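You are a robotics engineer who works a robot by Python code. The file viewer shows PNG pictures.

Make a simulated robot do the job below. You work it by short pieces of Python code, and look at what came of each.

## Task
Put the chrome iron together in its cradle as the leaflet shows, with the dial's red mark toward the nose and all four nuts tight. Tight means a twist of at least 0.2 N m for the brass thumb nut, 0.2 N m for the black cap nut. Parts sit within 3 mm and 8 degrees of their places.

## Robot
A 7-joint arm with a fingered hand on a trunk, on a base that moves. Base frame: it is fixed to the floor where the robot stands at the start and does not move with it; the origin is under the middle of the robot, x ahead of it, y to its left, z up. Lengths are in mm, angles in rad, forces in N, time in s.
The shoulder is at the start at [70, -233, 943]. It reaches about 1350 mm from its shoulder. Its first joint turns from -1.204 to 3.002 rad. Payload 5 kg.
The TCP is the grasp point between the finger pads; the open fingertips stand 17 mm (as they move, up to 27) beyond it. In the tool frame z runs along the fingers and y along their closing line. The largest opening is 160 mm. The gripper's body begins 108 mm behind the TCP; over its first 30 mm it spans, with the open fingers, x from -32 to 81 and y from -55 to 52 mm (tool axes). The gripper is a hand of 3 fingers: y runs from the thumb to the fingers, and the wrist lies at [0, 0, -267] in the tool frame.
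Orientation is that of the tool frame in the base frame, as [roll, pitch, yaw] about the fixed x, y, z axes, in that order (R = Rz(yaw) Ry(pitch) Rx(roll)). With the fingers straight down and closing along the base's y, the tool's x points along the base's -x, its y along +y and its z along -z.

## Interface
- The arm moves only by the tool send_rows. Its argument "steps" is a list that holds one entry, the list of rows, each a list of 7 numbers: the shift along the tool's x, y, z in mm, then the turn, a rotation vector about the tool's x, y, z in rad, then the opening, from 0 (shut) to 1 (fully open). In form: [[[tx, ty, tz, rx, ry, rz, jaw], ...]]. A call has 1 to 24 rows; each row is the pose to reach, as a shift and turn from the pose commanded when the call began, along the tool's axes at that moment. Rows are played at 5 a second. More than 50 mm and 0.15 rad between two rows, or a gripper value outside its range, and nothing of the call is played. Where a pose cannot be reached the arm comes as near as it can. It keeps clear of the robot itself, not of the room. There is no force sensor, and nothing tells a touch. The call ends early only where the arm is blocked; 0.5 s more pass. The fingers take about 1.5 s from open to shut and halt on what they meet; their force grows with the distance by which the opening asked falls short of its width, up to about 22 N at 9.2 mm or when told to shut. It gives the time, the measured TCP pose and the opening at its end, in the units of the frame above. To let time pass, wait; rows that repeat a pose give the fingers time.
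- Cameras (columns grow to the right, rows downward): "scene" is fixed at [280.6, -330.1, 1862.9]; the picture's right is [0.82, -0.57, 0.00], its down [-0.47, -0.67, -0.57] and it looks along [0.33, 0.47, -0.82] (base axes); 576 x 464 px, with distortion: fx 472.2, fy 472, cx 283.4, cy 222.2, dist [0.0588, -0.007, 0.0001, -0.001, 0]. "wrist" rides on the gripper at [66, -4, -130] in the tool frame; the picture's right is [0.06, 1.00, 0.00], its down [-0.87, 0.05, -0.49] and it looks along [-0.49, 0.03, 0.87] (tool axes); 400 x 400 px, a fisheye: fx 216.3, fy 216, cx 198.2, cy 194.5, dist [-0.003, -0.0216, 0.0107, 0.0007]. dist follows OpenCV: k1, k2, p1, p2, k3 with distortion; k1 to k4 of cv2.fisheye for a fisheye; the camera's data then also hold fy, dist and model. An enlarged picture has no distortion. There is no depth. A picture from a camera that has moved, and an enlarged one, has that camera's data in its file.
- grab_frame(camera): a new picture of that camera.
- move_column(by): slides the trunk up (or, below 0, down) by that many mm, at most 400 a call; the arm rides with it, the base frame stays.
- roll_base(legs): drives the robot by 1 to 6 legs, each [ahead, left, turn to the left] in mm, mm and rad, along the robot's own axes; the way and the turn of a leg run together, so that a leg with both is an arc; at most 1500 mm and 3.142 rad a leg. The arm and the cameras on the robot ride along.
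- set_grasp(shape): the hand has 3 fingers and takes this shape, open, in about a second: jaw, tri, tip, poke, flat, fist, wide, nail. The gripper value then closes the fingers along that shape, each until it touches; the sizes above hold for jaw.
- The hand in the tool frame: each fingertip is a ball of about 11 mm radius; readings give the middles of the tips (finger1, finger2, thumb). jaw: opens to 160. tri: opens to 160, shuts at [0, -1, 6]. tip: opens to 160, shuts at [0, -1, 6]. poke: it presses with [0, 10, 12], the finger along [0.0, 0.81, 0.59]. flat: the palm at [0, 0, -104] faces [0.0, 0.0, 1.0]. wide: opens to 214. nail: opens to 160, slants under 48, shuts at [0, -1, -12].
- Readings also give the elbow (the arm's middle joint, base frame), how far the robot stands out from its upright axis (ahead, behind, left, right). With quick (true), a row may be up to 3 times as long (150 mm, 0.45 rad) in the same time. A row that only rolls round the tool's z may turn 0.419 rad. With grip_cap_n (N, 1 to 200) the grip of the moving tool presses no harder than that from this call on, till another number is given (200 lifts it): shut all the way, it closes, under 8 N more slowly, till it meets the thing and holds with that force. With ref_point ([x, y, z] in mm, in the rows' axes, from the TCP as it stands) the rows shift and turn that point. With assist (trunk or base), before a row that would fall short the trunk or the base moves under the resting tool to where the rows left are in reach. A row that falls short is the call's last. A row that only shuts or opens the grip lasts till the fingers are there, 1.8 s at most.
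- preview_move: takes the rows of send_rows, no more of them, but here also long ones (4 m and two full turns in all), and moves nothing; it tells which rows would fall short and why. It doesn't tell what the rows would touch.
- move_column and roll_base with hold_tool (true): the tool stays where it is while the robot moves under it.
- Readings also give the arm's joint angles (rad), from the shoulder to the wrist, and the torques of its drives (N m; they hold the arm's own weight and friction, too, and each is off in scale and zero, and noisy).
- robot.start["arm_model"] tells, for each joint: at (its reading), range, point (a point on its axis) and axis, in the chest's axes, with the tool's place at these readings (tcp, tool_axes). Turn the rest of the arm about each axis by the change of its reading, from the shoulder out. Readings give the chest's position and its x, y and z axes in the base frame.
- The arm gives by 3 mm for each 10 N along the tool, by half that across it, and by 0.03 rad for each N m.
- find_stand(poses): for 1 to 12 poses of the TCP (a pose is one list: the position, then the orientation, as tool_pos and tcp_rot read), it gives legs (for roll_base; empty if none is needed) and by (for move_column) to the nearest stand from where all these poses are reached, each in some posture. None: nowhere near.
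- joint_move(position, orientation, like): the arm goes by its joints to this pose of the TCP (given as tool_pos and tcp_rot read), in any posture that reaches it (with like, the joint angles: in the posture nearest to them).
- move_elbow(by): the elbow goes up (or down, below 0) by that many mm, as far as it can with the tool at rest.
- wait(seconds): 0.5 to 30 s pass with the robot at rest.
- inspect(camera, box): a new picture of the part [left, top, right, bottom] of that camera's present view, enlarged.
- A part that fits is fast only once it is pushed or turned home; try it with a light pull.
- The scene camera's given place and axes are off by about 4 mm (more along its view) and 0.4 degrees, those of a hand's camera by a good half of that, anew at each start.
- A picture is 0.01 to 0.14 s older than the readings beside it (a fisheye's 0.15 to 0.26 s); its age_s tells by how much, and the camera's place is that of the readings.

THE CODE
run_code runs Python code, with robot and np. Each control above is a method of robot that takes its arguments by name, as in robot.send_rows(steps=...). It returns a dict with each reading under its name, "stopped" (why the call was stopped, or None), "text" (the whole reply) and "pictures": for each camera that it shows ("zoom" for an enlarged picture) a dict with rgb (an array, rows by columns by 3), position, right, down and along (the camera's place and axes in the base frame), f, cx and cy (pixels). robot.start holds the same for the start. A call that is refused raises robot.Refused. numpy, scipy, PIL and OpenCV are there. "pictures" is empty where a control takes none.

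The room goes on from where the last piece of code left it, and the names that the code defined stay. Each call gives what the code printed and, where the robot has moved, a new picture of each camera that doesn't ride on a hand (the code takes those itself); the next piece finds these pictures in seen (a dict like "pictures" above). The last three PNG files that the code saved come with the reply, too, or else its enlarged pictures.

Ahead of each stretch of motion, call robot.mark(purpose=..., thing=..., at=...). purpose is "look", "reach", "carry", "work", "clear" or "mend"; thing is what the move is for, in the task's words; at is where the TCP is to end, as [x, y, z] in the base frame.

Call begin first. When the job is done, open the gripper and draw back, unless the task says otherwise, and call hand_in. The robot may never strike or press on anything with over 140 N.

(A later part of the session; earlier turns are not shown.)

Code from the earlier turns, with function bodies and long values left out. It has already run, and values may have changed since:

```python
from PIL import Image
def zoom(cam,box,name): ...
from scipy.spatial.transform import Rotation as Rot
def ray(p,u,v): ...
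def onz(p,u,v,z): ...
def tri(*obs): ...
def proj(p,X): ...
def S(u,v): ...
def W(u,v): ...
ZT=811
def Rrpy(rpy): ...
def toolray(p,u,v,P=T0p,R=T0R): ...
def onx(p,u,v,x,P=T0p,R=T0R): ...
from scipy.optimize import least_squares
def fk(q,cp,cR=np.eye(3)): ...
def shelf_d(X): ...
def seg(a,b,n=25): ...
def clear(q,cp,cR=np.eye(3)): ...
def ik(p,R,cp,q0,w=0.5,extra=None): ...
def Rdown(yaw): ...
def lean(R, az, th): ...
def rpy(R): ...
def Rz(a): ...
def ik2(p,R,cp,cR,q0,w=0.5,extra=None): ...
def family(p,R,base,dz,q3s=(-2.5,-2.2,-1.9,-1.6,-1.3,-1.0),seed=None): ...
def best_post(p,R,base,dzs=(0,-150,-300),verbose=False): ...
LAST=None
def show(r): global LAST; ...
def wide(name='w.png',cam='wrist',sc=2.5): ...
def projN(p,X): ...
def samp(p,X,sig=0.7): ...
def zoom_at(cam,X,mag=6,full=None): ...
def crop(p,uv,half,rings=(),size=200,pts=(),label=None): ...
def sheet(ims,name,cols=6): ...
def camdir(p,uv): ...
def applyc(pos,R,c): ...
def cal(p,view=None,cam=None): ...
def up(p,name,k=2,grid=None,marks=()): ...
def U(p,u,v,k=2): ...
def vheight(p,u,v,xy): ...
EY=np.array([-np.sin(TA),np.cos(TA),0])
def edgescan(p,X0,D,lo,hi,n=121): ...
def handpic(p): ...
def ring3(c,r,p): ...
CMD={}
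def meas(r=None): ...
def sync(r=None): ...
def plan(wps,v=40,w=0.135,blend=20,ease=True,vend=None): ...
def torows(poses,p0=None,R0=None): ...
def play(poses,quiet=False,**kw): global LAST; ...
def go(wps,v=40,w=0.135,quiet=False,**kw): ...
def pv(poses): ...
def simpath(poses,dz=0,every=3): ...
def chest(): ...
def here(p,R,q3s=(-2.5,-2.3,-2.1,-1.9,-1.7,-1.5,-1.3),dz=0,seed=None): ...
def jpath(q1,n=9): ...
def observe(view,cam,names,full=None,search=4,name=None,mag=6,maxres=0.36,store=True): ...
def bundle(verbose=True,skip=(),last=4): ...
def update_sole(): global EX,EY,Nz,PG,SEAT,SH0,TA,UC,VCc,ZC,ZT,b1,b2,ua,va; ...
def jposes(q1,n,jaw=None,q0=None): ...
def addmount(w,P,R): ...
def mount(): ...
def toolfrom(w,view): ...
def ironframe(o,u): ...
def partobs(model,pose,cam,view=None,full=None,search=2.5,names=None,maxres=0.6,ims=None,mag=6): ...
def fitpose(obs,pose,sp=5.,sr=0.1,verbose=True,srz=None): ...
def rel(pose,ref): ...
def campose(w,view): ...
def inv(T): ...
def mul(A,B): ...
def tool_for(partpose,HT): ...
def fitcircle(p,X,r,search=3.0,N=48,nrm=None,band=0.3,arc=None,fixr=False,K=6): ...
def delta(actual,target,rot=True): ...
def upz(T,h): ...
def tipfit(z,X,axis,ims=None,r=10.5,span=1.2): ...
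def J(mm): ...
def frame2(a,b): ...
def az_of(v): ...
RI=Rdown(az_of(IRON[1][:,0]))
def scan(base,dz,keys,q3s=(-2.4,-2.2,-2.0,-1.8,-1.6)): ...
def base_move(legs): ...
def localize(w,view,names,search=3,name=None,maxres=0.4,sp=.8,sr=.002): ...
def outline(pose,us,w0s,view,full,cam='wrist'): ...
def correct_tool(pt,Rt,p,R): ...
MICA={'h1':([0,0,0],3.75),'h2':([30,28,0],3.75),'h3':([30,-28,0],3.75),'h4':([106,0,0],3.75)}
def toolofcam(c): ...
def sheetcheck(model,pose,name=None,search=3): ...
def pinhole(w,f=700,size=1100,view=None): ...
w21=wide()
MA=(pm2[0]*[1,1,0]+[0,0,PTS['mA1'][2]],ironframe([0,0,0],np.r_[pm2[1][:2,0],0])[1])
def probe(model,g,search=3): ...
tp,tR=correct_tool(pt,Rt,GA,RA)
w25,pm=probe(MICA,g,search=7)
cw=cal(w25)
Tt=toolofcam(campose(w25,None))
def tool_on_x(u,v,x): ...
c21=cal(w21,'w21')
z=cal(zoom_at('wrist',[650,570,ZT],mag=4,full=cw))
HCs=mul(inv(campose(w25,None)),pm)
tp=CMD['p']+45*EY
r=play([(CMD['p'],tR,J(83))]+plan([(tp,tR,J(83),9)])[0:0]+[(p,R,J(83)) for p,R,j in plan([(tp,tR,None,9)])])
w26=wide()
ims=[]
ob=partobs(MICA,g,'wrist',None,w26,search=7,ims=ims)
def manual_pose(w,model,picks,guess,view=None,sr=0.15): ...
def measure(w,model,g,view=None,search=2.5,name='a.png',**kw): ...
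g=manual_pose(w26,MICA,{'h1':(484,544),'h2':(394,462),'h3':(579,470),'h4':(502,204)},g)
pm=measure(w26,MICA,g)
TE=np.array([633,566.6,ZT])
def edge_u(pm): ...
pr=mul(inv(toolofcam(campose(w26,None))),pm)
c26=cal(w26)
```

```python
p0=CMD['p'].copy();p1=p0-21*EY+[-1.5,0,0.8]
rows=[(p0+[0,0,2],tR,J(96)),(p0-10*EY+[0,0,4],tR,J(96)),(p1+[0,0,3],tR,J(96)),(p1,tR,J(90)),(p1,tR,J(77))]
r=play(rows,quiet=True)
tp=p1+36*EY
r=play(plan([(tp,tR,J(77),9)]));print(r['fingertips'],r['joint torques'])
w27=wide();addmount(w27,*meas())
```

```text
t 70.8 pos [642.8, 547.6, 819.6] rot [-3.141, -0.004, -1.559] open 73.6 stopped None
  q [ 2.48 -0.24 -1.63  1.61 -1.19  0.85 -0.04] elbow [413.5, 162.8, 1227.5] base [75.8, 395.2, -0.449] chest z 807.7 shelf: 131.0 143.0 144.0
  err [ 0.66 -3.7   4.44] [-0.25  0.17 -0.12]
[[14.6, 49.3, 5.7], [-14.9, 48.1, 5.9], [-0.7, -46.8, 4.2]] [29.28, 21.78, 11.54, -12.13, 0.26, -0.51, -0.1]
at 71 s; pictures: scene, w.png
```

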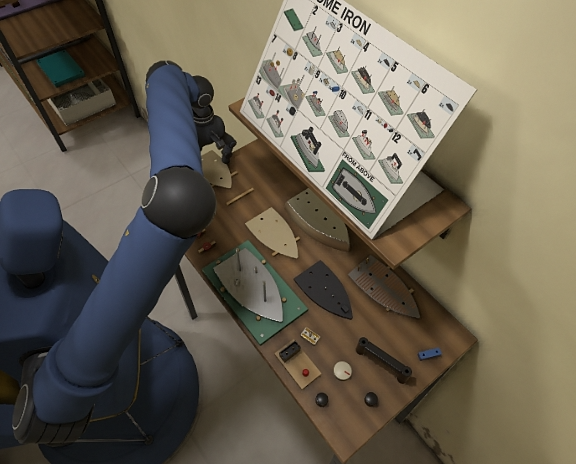

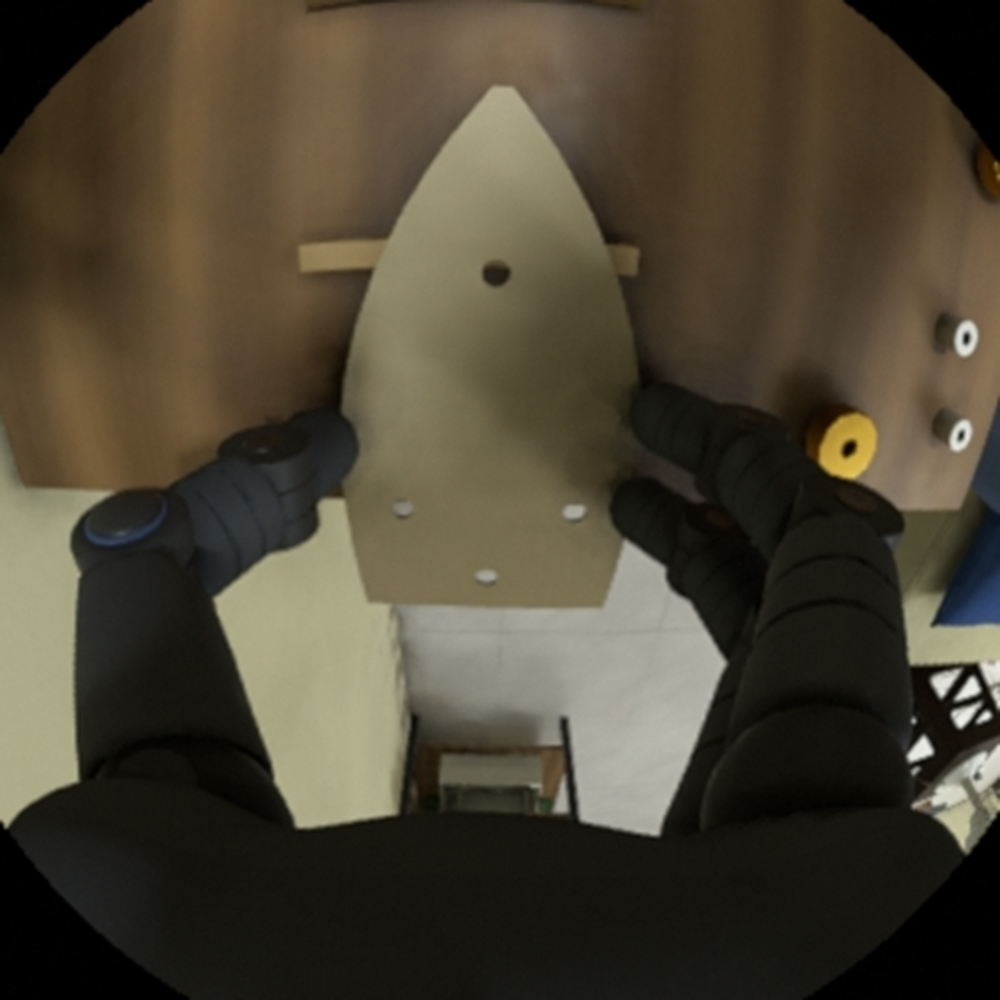

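```python
g=manual_pose(w27,MICA,{'h1':(486,577),'h2':(403,508),'h3':(574,512),'h4':(496,273)},pm)
pm=measure(w27,MICA,g);print(rel(pm,MA))
c27=cal(w27);e=[onz(c27,(u+.5)/2.5-.5,(v+.5)/2.5-.5,ZT) for u,v in [(330,497),(30,486),(930,509)]];print(np.round(e,1))
TE=e[0]
print('u at table edge',edge_u(pm),'height there',(pm[0]+edge_u(pm)*pm[1][:,0])[2]-ZT)
pt,Rt=toolofcam(campose(w27,None));pr=mul(inv((pt,Rt)),pm);print('tool u',-pr[0][0],pt)
ue=edge_u(pm)
Rg=np.stack([pm[1][:,0],-pm[1][:,1],-pm[1][:,2]],1)
for ug in (ue-29,):
    G=pm[0]+ug*pm[1][:,0]+(-0.8-1.0)*pm[1][:,2]
    print(ug,G,'f1 ball',G+Rg@[15,57,7],'edge y',TE[1]);here(G,Rg,q3s=(-1.8,-1.7,-1.6,-1.5))
    tp,tR2=correct_tool(pt,Rt,G,Rg)
    _=pv(plan([(CMD['p']+[0,10,12],None,J(104)),(tp+[0,0,25],tR2),(tp,tR2)]))
```

```text
fit n 3 res [0. 0. 0.] sd [0.08 0.32 1.02] [0.84 0.88 0.08]
(array([-82.89,  -8.76, -12.46]), array([-0.57, -5.25,  2.21]))
[[693.9 571.6 799.6]
 [839.9 578.6 799.6]
 [456.  560.4 799.6]]
u at table edge 34.10165865570567 height there 0.2523676541650275
tool u 55.84864073023664 [643.46 547.23 817.53]
5.10165865570567 [640.23 597.69 795.43] f1 ball [583.92 579.59 790.5 ] edge y 571.6393245005071
    [ 2.67 -0.39 -1.8   1.55 -0.88  1.01  0.08] shelf 182.0 218.0 221.0 elb [ 359.  272. 1256.]
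    [ 2.57 -0.39 -1.7   1.52 -1.12  0.94 -0.05] shelf 168.0 221.0 221.0 elb [ 397.  254. 1231.]
    [ 2.46 -0.39 -1.6   1.48 -1.33  0.84 -0.14] shelf 150.0 221.0 221.0 elb [ 434.  239. 1200.]
preview: would fall short: row 2, 3, 4 (row 2: the arm would meet the robot's body; short by 17.0 mm and 0.017 rad; no clear posture reaches the last pose from here; it does with the base 71.0 mm ahead and 71.0 to the left; it does with the tool turned by [0.175, 0.192, -0.017] rad about the base axes; with assist the robot looks for a place from which the rows are in reach)
fingertips at the last pose, as now bent (base frame): [[592.0, 580.0, 790.0], [592.0, 610.0, 787.0], [687.0, 599.0, 789.0]]
at 71 s; pictures: scene, a.png
```

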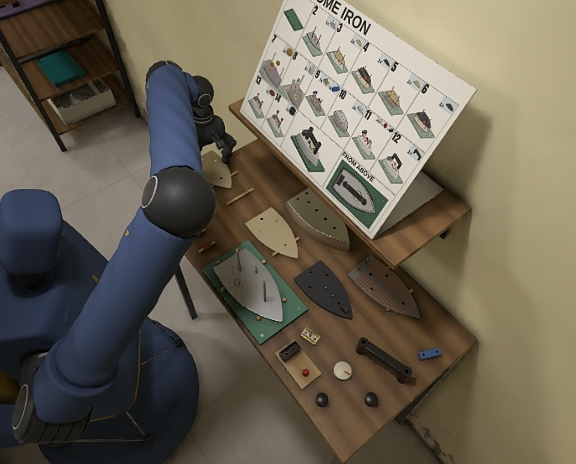

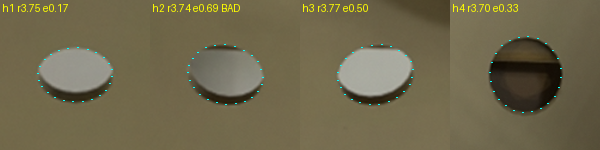

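```python
K3={'edge':(G,Rg),'crH':([526,198,945],RI),'crL':([526,198,838],RI),'crH2':([528,157,945],RI),'crL2':([528,157,838],RI)}
for base in ((76,500,-0.45),(76,450,-0.3),(76,395,-0.2),(90,480,-0.38)):
    print(base);scan(base,-135,K3,q3s=(-2.2,-2.0,-1.8,-1.65))
```

```text
(76, 500, -0.45)
   edge [ 2.43 -0.21 -1.65  1.66 -1.29  0.81 -0.15] m0.05 cl154 [ 425.  247. 1216.]
   crH [ 2.75  0.46 -2.    1.96 -1.34  1.01 -0.68] m0.13 cl153 [ 135.  -28. 1281.]
   crL [ 2.64  0.5  -2.    2.13 -1.18  0.85 -0.48] m0.28 cl137 [ 167.  -69. 1246.]
   crH2 [ 2.85  0.44 -2.2   1.96 -1.21  1.05 -0.74] m0.12 cl153 [  99.   -4. 1301.]
   crL2 [ 2.75  0.49 -2.2   2.12 -1.06  0.87 -0.55] m0.22 cl137 [ 128.  -47. 1271.]
(76, 450, -0.3)
   edge [ 2.38 -0.17 -1.65  1.65 -1.36  0.78 -0.08] m0.09 cl127 [ 476.  223. 1202.]
   crH [ 2.79  0.52 -2.    2.04 -1.35  1.03 -0.52] m0.11 cl153 [ 177.  -88. 1276.]
   crL [ 2.68  0.57 -2.    2.21 -1.19  0.86 -0.32] m0.28 cl137 [ 214. -125. 1241.]
   crH2 [ 2.91  0.51 -2.2   2.04 -1.24  1.05 -0.6 ] m0.06 cl153 [ 132.  -72. 1293.]
   crL2 [ 2.66  0.63 -2.    2.2  -1.29  0.84 -0.43] m0.18 cl137 [ 207. -154. 1219.]
(76, 395, -0.2)
   edge [ 2.49 -0.19 -1.8   1.64 -1.16  0.89  0.05] m0.07 cl140 [ 455.  227. 1237.]
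   crH [ 2.83  0.53 -2.    2.08 -1.3   1.06 -0.36] m0.13 cl153 [ 211. -130. 1281.]
   crL [ 2.72  0.57 -2.    2.25 -1.14  0.88 -0.15] m0.25 cl137 [ 254. -161. 1248.]
   crH2 [ 2.81  0.59 -2.    2.08 -1.41  1.03 -0.48] m0.05 cl153 [ 210. -158. 1263.]
   crL2 [ 2.7   0.64 -2.    2.25 -1.24  0.87 -0.26] m0.23 cl137 [ 247. -193. 1226.]
(90, 480, -0.38)
   edge [ 2.43 -0.18 -1.65  1.7  -1.29  0.8  -0.07] m0.08 cl140 [ 454.  232. 1218.]
   crH [ 2.79  0.51 -2.    2.03 -1.34  1.03 -0.6 ] m0.12 cl153 [ 155.  -59. 1278.]
   crL [ 2.67  0.56 -2.    2.2  -1.18  0.86 -0.39] m0.28 cl137 [ 189.  -98. 1243.]
   crH2 [ 2.89  0.5  -2.2   2.02 -1.23  1.05 -0.67] m0.07 cl153 [ 114.  -39. 1296.]
   crL2 [ 2.65  0.61 -2.    2.18 -1.28  0.84 -0.51] m0.19 cl137 [ 183. -126. 1221.]
at 71 s; pictures: none, as the robot has not moved
```

```python
robot.mark(purpose='reach',thing='mica sheet',at=G.round().tolist())
p0=CMD['p'].copy()
r=play([(p0+[0,0,3],tR,J(88)),(p0+[0,0,10],tR,J(106)),(p0+[0,0,18],tR,J(108))],quiet=True)
e0=meas()[0]-CMD['p']
r=show(robot.roll_base(legs=[[-20,66,0.1]],hold_tool=True));print(e0,meas()[0]-CMD['p'])
w28=wide();addmount(w28,*meas())
localize(w28,'w28',['nutA','nutB'],search=6,maxres=.5,sp=2,name='b.png')
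pm_=measure(w28,MICA,pm,view='w28',search=5);print(rel(pm_,pm))
```

```text
t 74.4 pos [642.3, 545.7, 834.4] rot [-3.137, -0.004, -1.564] open 104.0 stopped None
  q [ 2.46 -0.04 -1.68  1.76 -1.2   0.83 -0.02] elbow [423.0, 153.9, 1239.8] base [85.9, 461.8, -0.356] chest z 806.5 shelf: 131.0 140.0 140.0
[ 0.06 -3.5   1.04] [ 0.16 -5.6   1.24]
loc w28 ['nutA'] res [0.] world corr [-0.48 -0.9   0.05] [-0.01  0.    0.01] sd [1.21 0.45 1.65]
fit n 4 res [0.4 0.5 0.7 0.4] sd [0.05 0.14 0.36] [0.34 0.24 0.06]
(array([1.15, 1.19, 0.9 ]), array([ 0.63, -0.64, -0.4 ]))
at 74 s; pictures: scene, w.png, b.png, a.png
```

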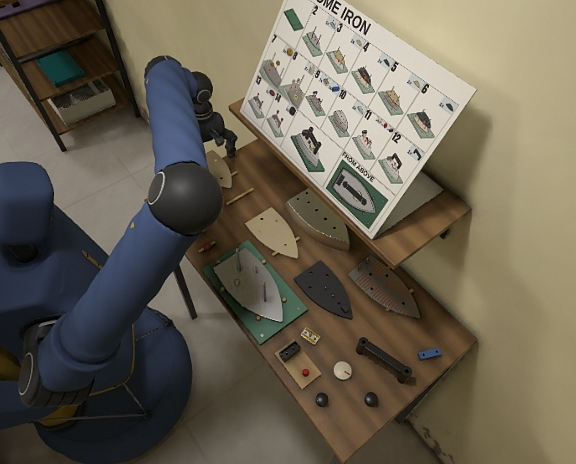

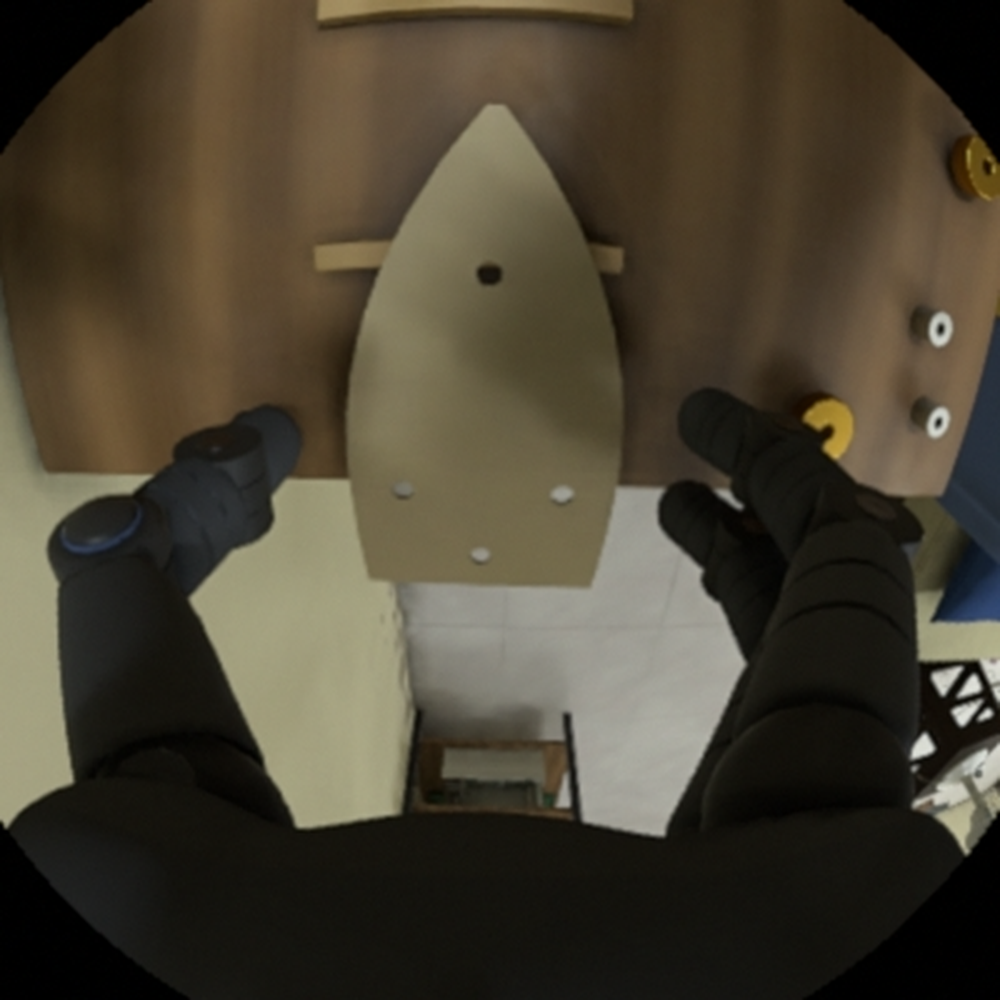

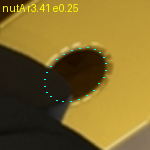

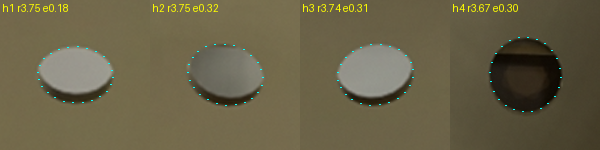

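```python
pm=pm_;c28=cal(w28,'w28');TE=onz(c28,(330+.5)/2.5-.5,(479+.5)/2.5-.5,ZT);TE2=onz(c28,(640+.5)/2.5-.5,(487+.5)/2.5-.5,ZT);print(TE,TE2,edge_u(pm))
pt,Rt=toolfrom(w28,'w28')
Rg=np.stack([pm[1][:,0],-pm[1][:,1],-pm[1][:,2]],1)
G=pm[0]+5.5*pm[1][:,0]+(1.5)*pm[1][:,2]-0.3*Rg[:,1]
print(G,'f1',G+Rg@[15,62,7])
tp,tR=correct_tool(pt,Rt,G,Rg)
ps=plan([(tp+[0,4,30],tR,J(108),18),(tp+[0,1.5,10],tR,J(106),10),(tp,tR,J(104),6)])
x=pv(ps)
if 'every row' in x['text']:
    r=play(ps+[ps[-1]]);print(r['fingertips'],r['joint torques'])
    w29=wide();addmount(w29,*meas());pm_=measure(w29,MICA,pm,search=4)
    pr=mul(inv(toolofcam(campose(w29,None))),pm_);print('sheet in tool',pr[0],np.degrees(Rot.from_matrix(pr[1]@np.diag([1,-1,-1])).as_rotvec()))
```

```text
[697.41 571.15 799.62] [587.19 565.75 799.62] 33.73625311953511
[641.76 596.62 799.8 ] f1 [580.41 578.59 794.38]
preview: every row is in reach
fingertips at the last pose, as now bent (base frame): [[579.0, 580.0, 794.0], [578.0, 609.0, 792.0], [709.0, 600.0, 795.0]]
t 76.2 pos [641.3, 598.5, 799.8] rot [3.136, -0.102, -1.533] open 104.5 stopped None
  q [ 2.51 -0.2  -1.73  1.68 -1.19  0.87 -0.02] elbow [426.5, 246.2, 1240.9] base [85.9, 461.6, -0.356] chest z 806.2 shelf: 157.0 223.0 224.0
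  err [-0.45 -5.04  0.28] [-0.26  0.14 -0.39]
[[14.6, 63.2, 7.0], [-15.5, 63.1, 5.9], [0.5, -63.3, 4.5]] [33.11, 22.76, 11.71, -13.91, -0.24, -0.14, -0.06]
fit n 2 res [0. 0.] sd [0.32 1.17 0.66] [5.52 5.67 0.78]
sheet in tool [-5.43  0.81  3.77] [ 0.2   0.25 -0.  ]
at 76 s; pictures: scene, w.png, a.png
```

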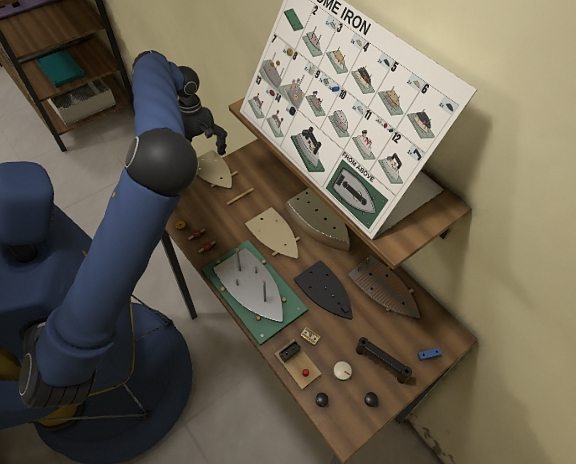

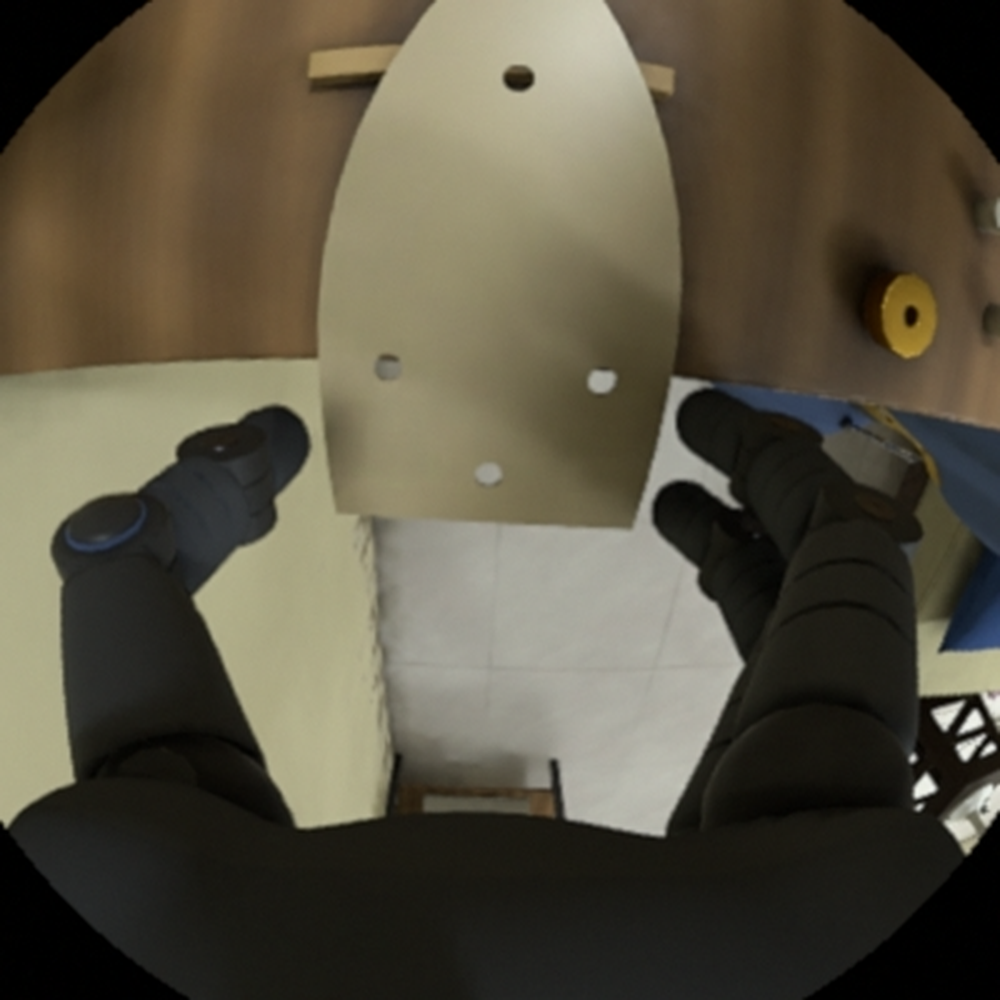

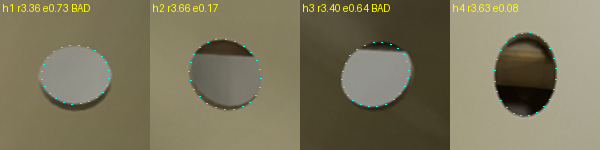

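```python
OUTER=[True]
def _fit1(p,X,r,search=0,N=48,nrm=None,band=0.3,arc=None,fixr=False):
    X=np.array(X,float)
    n=np.array([0,0,1.]) if nrm is None else np.array(nrm,float)/np.linalg.norm(nrm)
    e1=np.cross([0,1,0],n);e1/=np.linalg.norm(e1);e2=np.cross(n,e1)
    an=np.linspace(0,2*np.pi,N,endpoint=False) if arc is None else np.linspace(arc[0],arc[1],N)
    D=np.cos(an)[:,None]*e1+np.sin(an)[:,None]*e2
    mmpp=np.linalg.norm(X-p['position'])/p['f'];rr=r
    for it in range(3):
        bw=max(min(band*r,1.5),2*mmpp)*(1.3 if it==0 else 1);t=np.linspace(-bw,bw,41)
        I=samp(p,X+D[:,None]*(rr+t)[None,:,None]);g=np.linalg.norm(np.gradient(I,axis=1),axis=-1)
        k=g[:,1:-1].argmax(1)+1;i=np.arange(N)
        if OUTER[0] and 2.8<r<5 and mmpp<0.25:
            lm=(g[:,1:-1]>=g[:,:-2])&(g[:,1:-1]>=g[:,2:])&(g[:,1:-1]>0.25*g.max(1,keepdims=True))&(g[:,1:-1]>1.5*(t[1]-t[0])/mmpp)
            ko=39-np.argmax(lm[:,::-1],1);k=np.where(lm.any(1),ko,k)
        den=g[i,k-1]-2*g[i,k]+g[i,k+1];off=np.clip(0.5*(g[i,k-1]-g[i,k+1])/np.where(abs(den)<1e-9,-1e-9,den),-1,1)
        rad=rr+t[k]+off*(t[1]-t[0]);pts=np.stack([np.cos(an),np.sin(an)],1)*rad[:,None]
        f=lambda v:np.r_[np.linalg.norm(pts-v[:2],axis=1)-v[2],(100 if fixr else 0)*(v[2]-r)]
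        s=least_squares(f,[0,0,rr],loss='cauchy',f_scale=0.5*mmpp)
        X=X+s.x[0]*e1+s.x[1]*e2;rr=s.x[2]
    return dict(X=X,r=rr,res=float(np.median(abs(s.fun[:-1]))/mmpp),uv=projN(p,X),ring=projN(p,X+D*rr))
def intool(w,pm,view=None):
    pr=mul(inv(toolofcam(campose(w,view))),pm);print('part in tool',pr[0],np.degrees(Rot.from_matrix(pr[1]@np.diag([1,-1,-1])).as_rotvec()));return pr
pm=measure(w29,MICA,pm_,search=2,name='b.png');pr=intool(w29,pm)
dz=pr[0][2]-0.5;tp=CMD['p']+CMD['R']@[0,pr[0][1]+0.3,dz]
r=play([(tp,tR,J(99)),(tp,tR,J(79)),(tp,tR,J(79))]);print(r['fingertips'])
w30=wide('c.png');pm=measure(w30,MICA,pm,search=3);pr=intool(w30,pm)
robot.mark(purpose='carry',thing='mica sheet',at=[526,198,838])
r=play([(tp+[0,0,3],tR,J(79)),(tp+[0,0,7],tR,J(79)),(tp+[0,0,7],tR,J(79))]);print(r['fingertips'])
w31=wide();g=mul(toolofcam(campose(w31,None)),pr);pm2=measure(w31,MICA,g,search=4);pr=intool(w31,pm2);print(rel(pm2,pm))
```

```text
fit n 4 res [0.8 1.  1.2 0.7] sd [0.06 0.06 0.14] [0.28 0.4  0.07]
part in tool [-5.36  0.75  3.69] [ 0.97 -0.08  0.04]
t 77.7 pos [642.1, 596.6, 796.2] rot [3.138, -0.102, -1.533] open 70.1 stopped None
  q [ 2.5  -0.2  -1.73  1.68 -1.19  0.86 -0.02] elbow [429.3, 243.4, 1238.3] base [85.9, 461.6, -0.356] chest z 806.2 shelf: 155.0 222.0 223.0
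  err [ 1.39 -6.58 -0.15] [-0.25  0.03 -0.38]
[[14.9, 39.5, 4.5], [-15.0, 37.9, 3.5], [-0.5, -39.4, 3.7]]
numpy/_core/fromnumeric.py:3860: RuntimeWarning: Mean of empty slice.
  return _methods._mean(a, axis=axis, dtype=dtype,
numpy/_core/_methods.py:144: RuntimeWarning: invalid value encountered in scalar divide
  ret = ret.dtype.type(ret / rcount)
Traceback (most recent call last):
  File "code74", line 10, in measure
    ims=[];ob=partobs(model,g,'wrist',view,w,search=search,ims=ims);sheet(ims,name,7);return fitpose(ob,g,**kw)
                                                                                             ~~~~~~~^^^^^^^^^^^
  File "code42", line 22, in fitpose
    s=least_squares(f,np.zeros(6),x_scale=[1,1,1,.01,.01,.01]);on,Rn=un(s.x)
  File "code42", line 19, in f
    on,Rn=un(x)
          ~~^^^
  File "code42", line 17, in un
    Rn=Rot.from_rotvec(x[3:]).as_matrix()@R;return o+R@c+x[:3]-Rn@c,Rn
                                                     ~^~
ValueError: matmul: Input operand 1 does not have enough dimensions (has 0, gufunc core with signature (n?,k),(k,m?)->(n?,m?) requires 1)
at 78 s; pictures: scene, b.png, c.png, a.png
```

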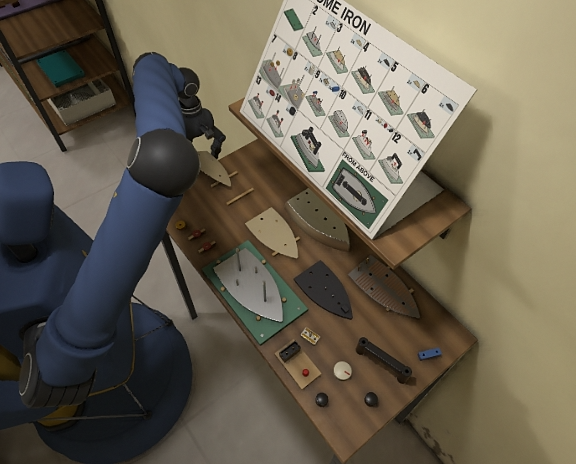

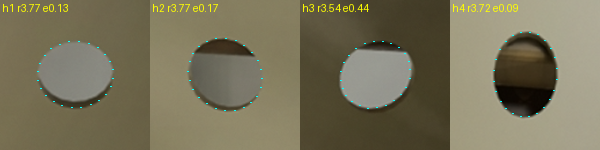

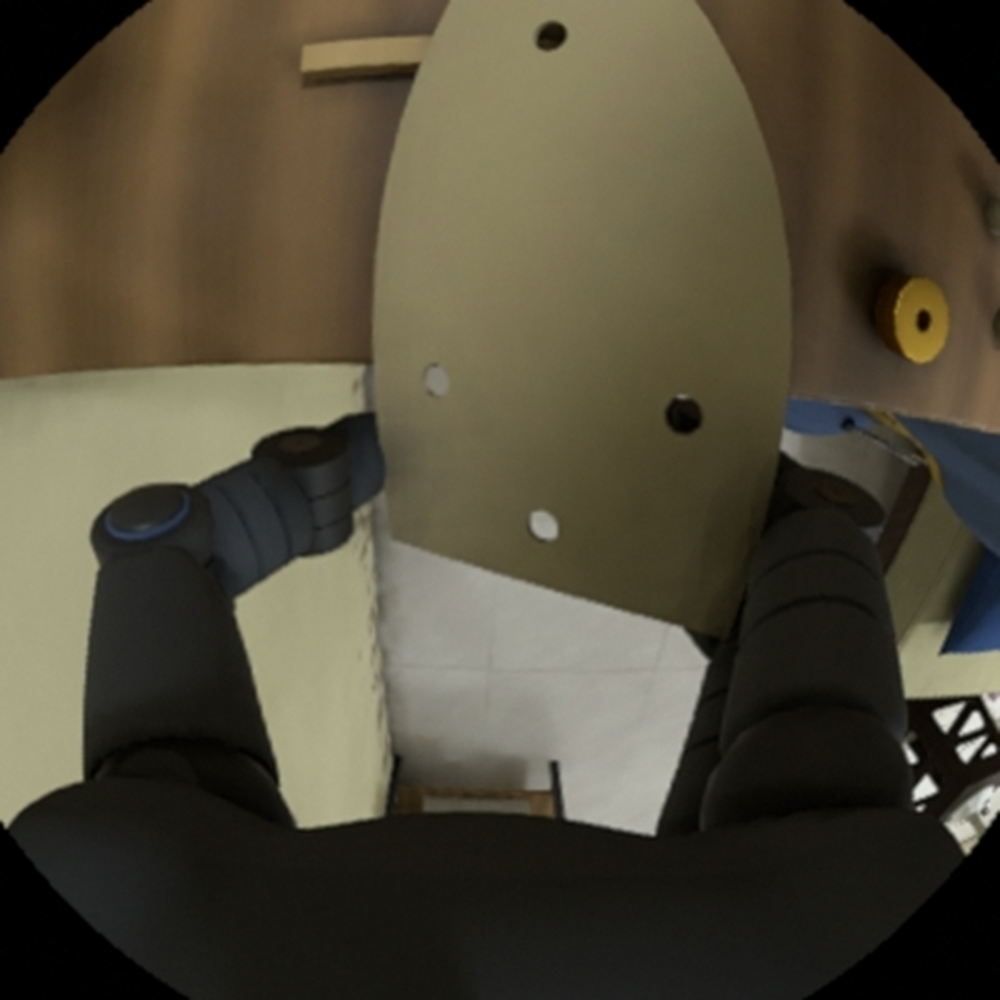

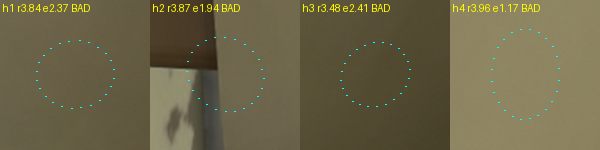

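```python
w31=wide()
z=cal(zoom_at('scene',[640,570,830],mag=5));up(z,'b.png')
```

```text
at 78 s; pictures: w.png, b.png
```

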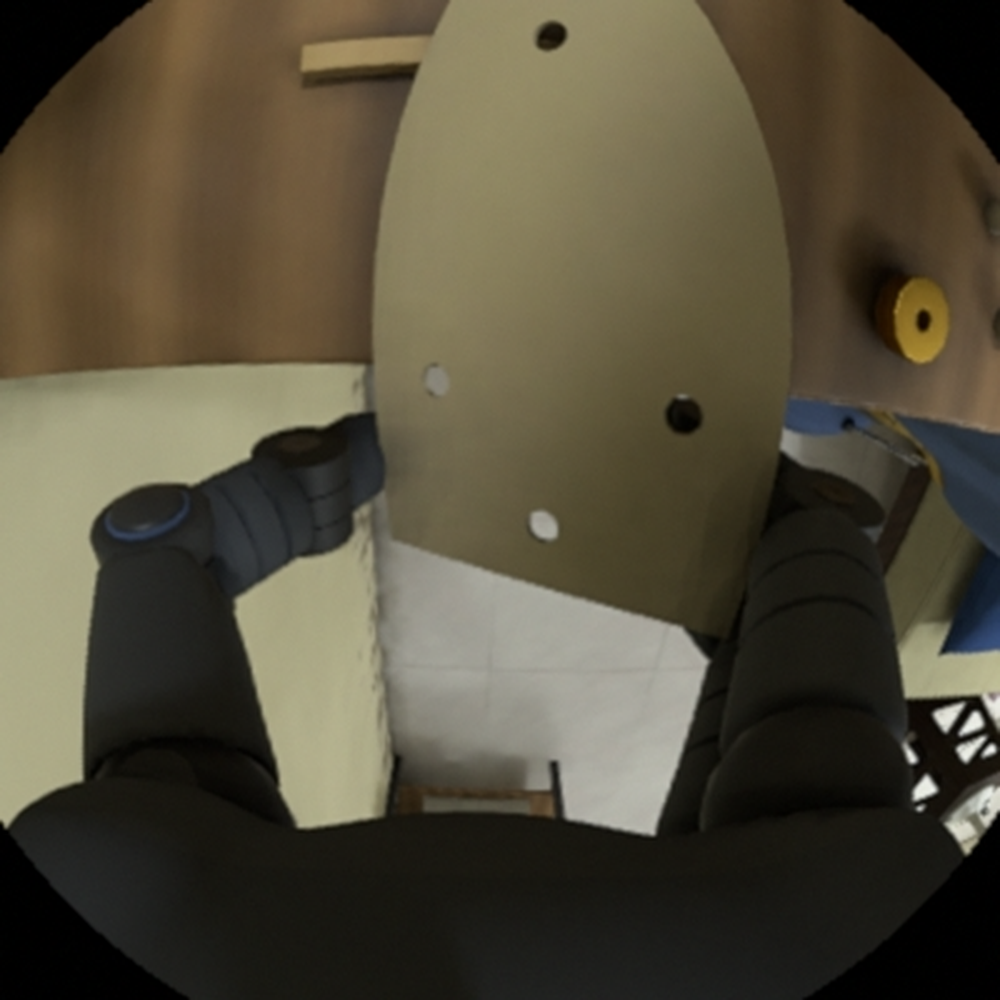

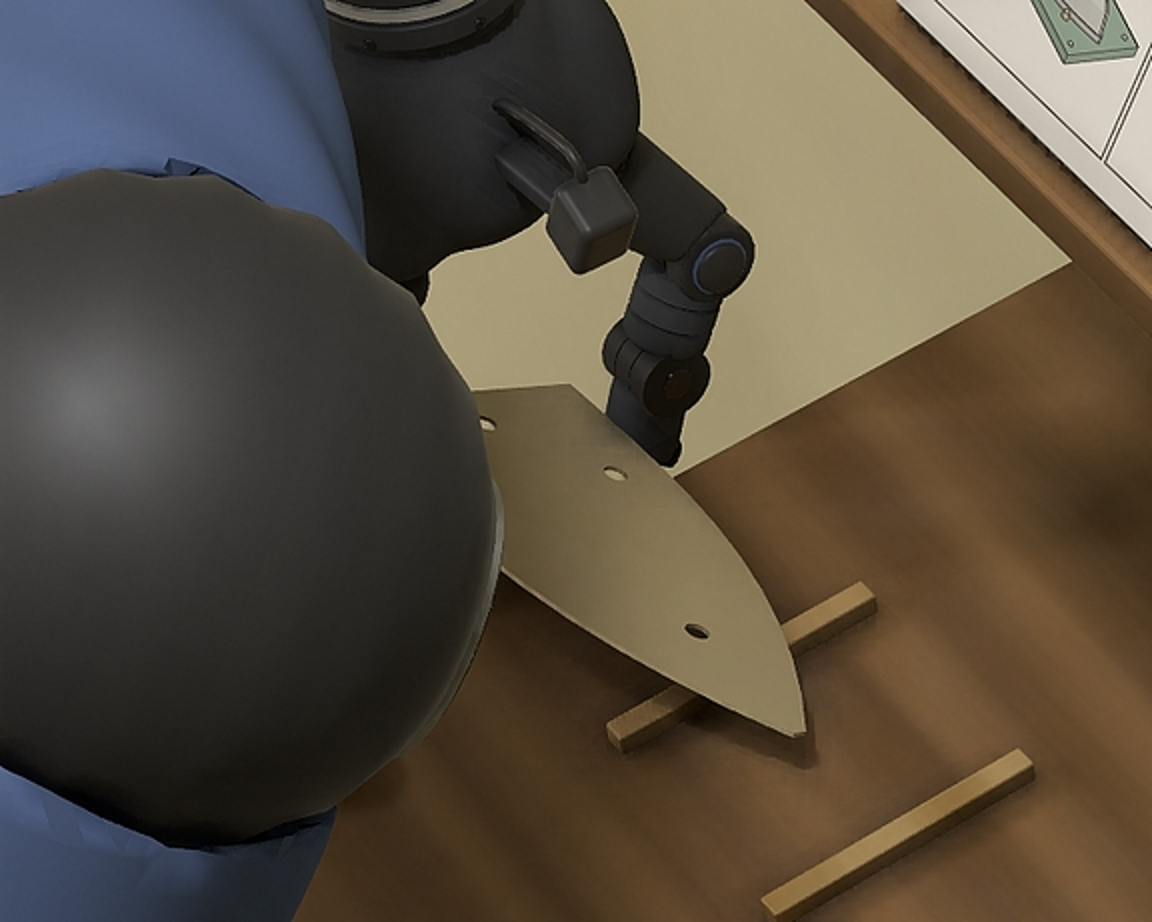

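```python
g=manual_pose(w31,MICA,{'h1':(544,525),'h2':(436,380),'h3':(684,414),'h4':(551,36)},pm,sr=0.6)
pm=measure(w31,MICA,g,search=2);pr=intool(w31,pm)
HW=lambda u:np.interp(u,[-16,-10,5,20,38,46,61,80,106,130,154.7],[45.1,45.5,46.4,46.9,46.7,46.3,44.6,40.6,31.6,19.2,3])
def edgept(pr,x,sg):
    us=np.linspace(-16,150,400);Pn=pr[0]+np.stack([us,sg*HW(us),-0.8+0*us],1)@pr[1].T;k=np.argmin(abs(Pn[:,0]-x));return us[k].round(1),Pn[k]
print('thumb',edgept(pr,0,1),'f1',edgept(pr,15,-1),'f2',edgept(pr,-15,-1))
for u,v in [(34,46.7),(110,30),(154,0),(53,0)]: X=pm[0]+pm[1]@[u,v,-1.6];print(u,v,X,X[2]-ZT)
cw=cal(w31);Tt=toolofcam(campose(w31,None))
print('thumb DIP',tool_on_x(303,443,14.2),'PIP',tool_on_x(147,513,19),'f1 PIP',tool_on_x(833,490,31))
print(LAST['text'])
```

```text
fit n 4 res [0.2 0.1 0.3 0.2] sd [0.05 0.06 0.11] [0.15 0.27 0.07]
part in tool [  0.44  12.69 -29.92] [-30.35  -5.19  -5.35]
thumb (np.float64(4.8), array([ -0.06, -27.06,  -5.52])) f1 (np.float64(9.4), array([ 14.91,  52.46, -51.45])) f2 (np.float64(-16.0), array([-10.42,  52.88, -53.53]))
34 46.7 [671.97 569.94 798.88] -0.7387988455808454
110 30 [665.66 492.77 806.65] 7.029239791148598
154 0 [644.66 446.17 821.58] 21.958041337034388
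53 0 [634.11 546.61 822.64] 23.021497522741925
thumb DIP [ 14.2  -43.17 -21.78] PIP [ 19.   -60.15 -62.15] f1 PIP [ 31.    57.44 -61.15]
clock: 77.7
tool_pos: [642.1, 596.6, 796.2]
tcp_rot: [3.138, -0.102, -1.533]
opening: 70.1
shape: nail
fingertips: [[14.9, 39.5, 4.5], [-15.0, 37.9, 3.5], [-0.5, -39.4, 3.7]]
joint angles: [2.503, -0.199, -1.73, 1.684, -1.185, 0.859, -0.021]
joint torques: [33.14, 22.31, 11.97, -14.16, -0.37, 0.02, -0.24]
elbow: [429.3, 243.4, 1238.3]
joints allow a turn about the tool's z of: [2.967, -2.443]
trunk travel left (down, up): [-198.0, 742.0]
robot x, y, heading: [85.9, 461.6, -0.356]
stands out: [563.0, 280.0, 399.0, 315.0]
chest position: [85.9, 460.5, 806.2]
chest axes: [[0.9396, -0.3424, -0.0032], [0.3424, 0.9396, 0.0001], [0.003, -0.0012, 1.0]]
at 78 s; pictures: a.png
```

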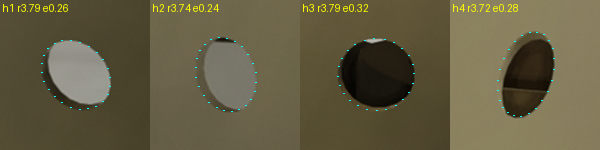

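```python
z1=zoom('wrist',[115,145,195,225],'a.png');z2=zoom('wrist',[270,160,360,270],'a.png')
sheet([np.array(Image.fromarray(z['rgb']).resize((600,600),Image.BICUBIC)) for z in (z1,z2)],'a.png',2)
z=cal(zoom_at('scene',[660,570,830],mag=6));up(z,'b.png',marks=[pm[0]+pm[1]@np.array(L,float) for L,_ in MICA.values()]+[pm[0]+pm[1]@[u,s*HW(u),0] for u in (-16,20,61,106,154.7) for s in (1,-1)])
```

```text
at 78 s; pictures: a.png, b.png
```

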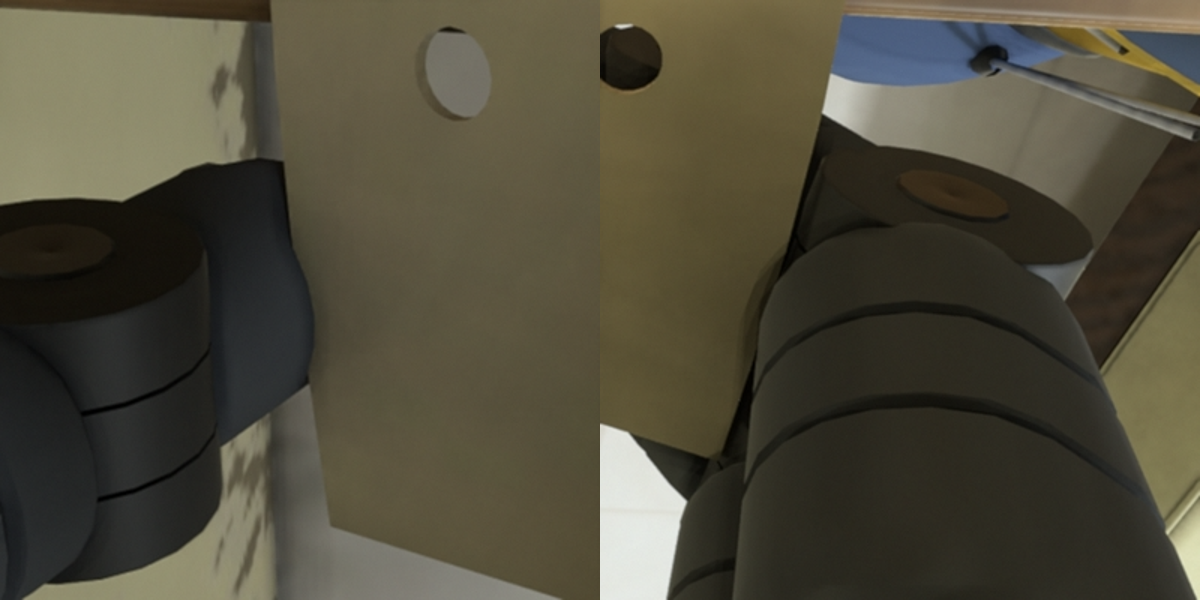

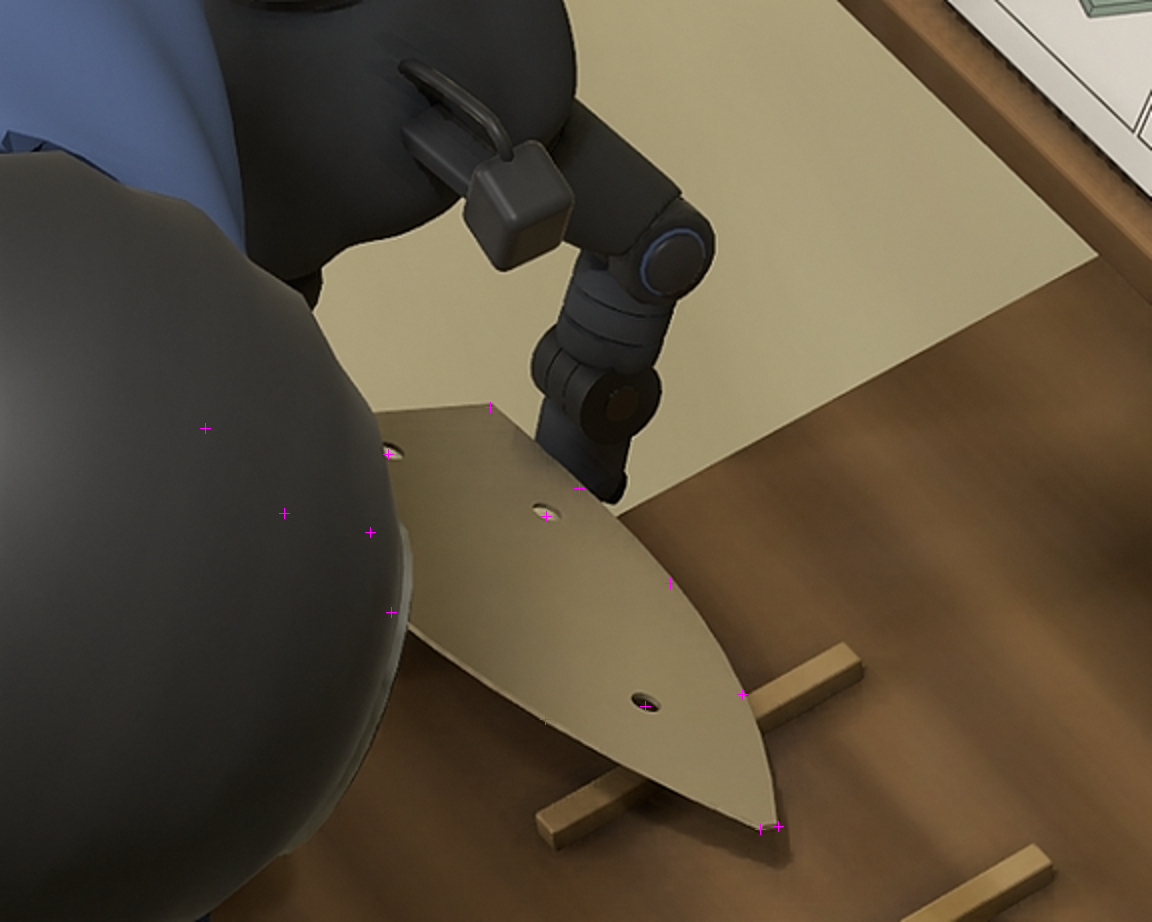

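```python
import inspect as _i
print(CMD)
s=robot.grab_frame(camera='scene')
from PIL import Image
Image.fromarray(s['pictures']['scene']['rgb']).resize((1152,928),Image.LANCZOS).save('s.png')
w=wide('w.png','wrist')
print(s['text'][:1500])
```

```text
{'jaw': 0.49375, 'p': array([640.71, 603.18, 796.35]), 'R': array([[ 0.04, -1.  ,  0.  ],
       [-0.99, -0.04, -0.1 ],
       [ 0.1 ,  0.  , -1.  ]])}
taken
at 78 s; pictures: s.png, w.png
```

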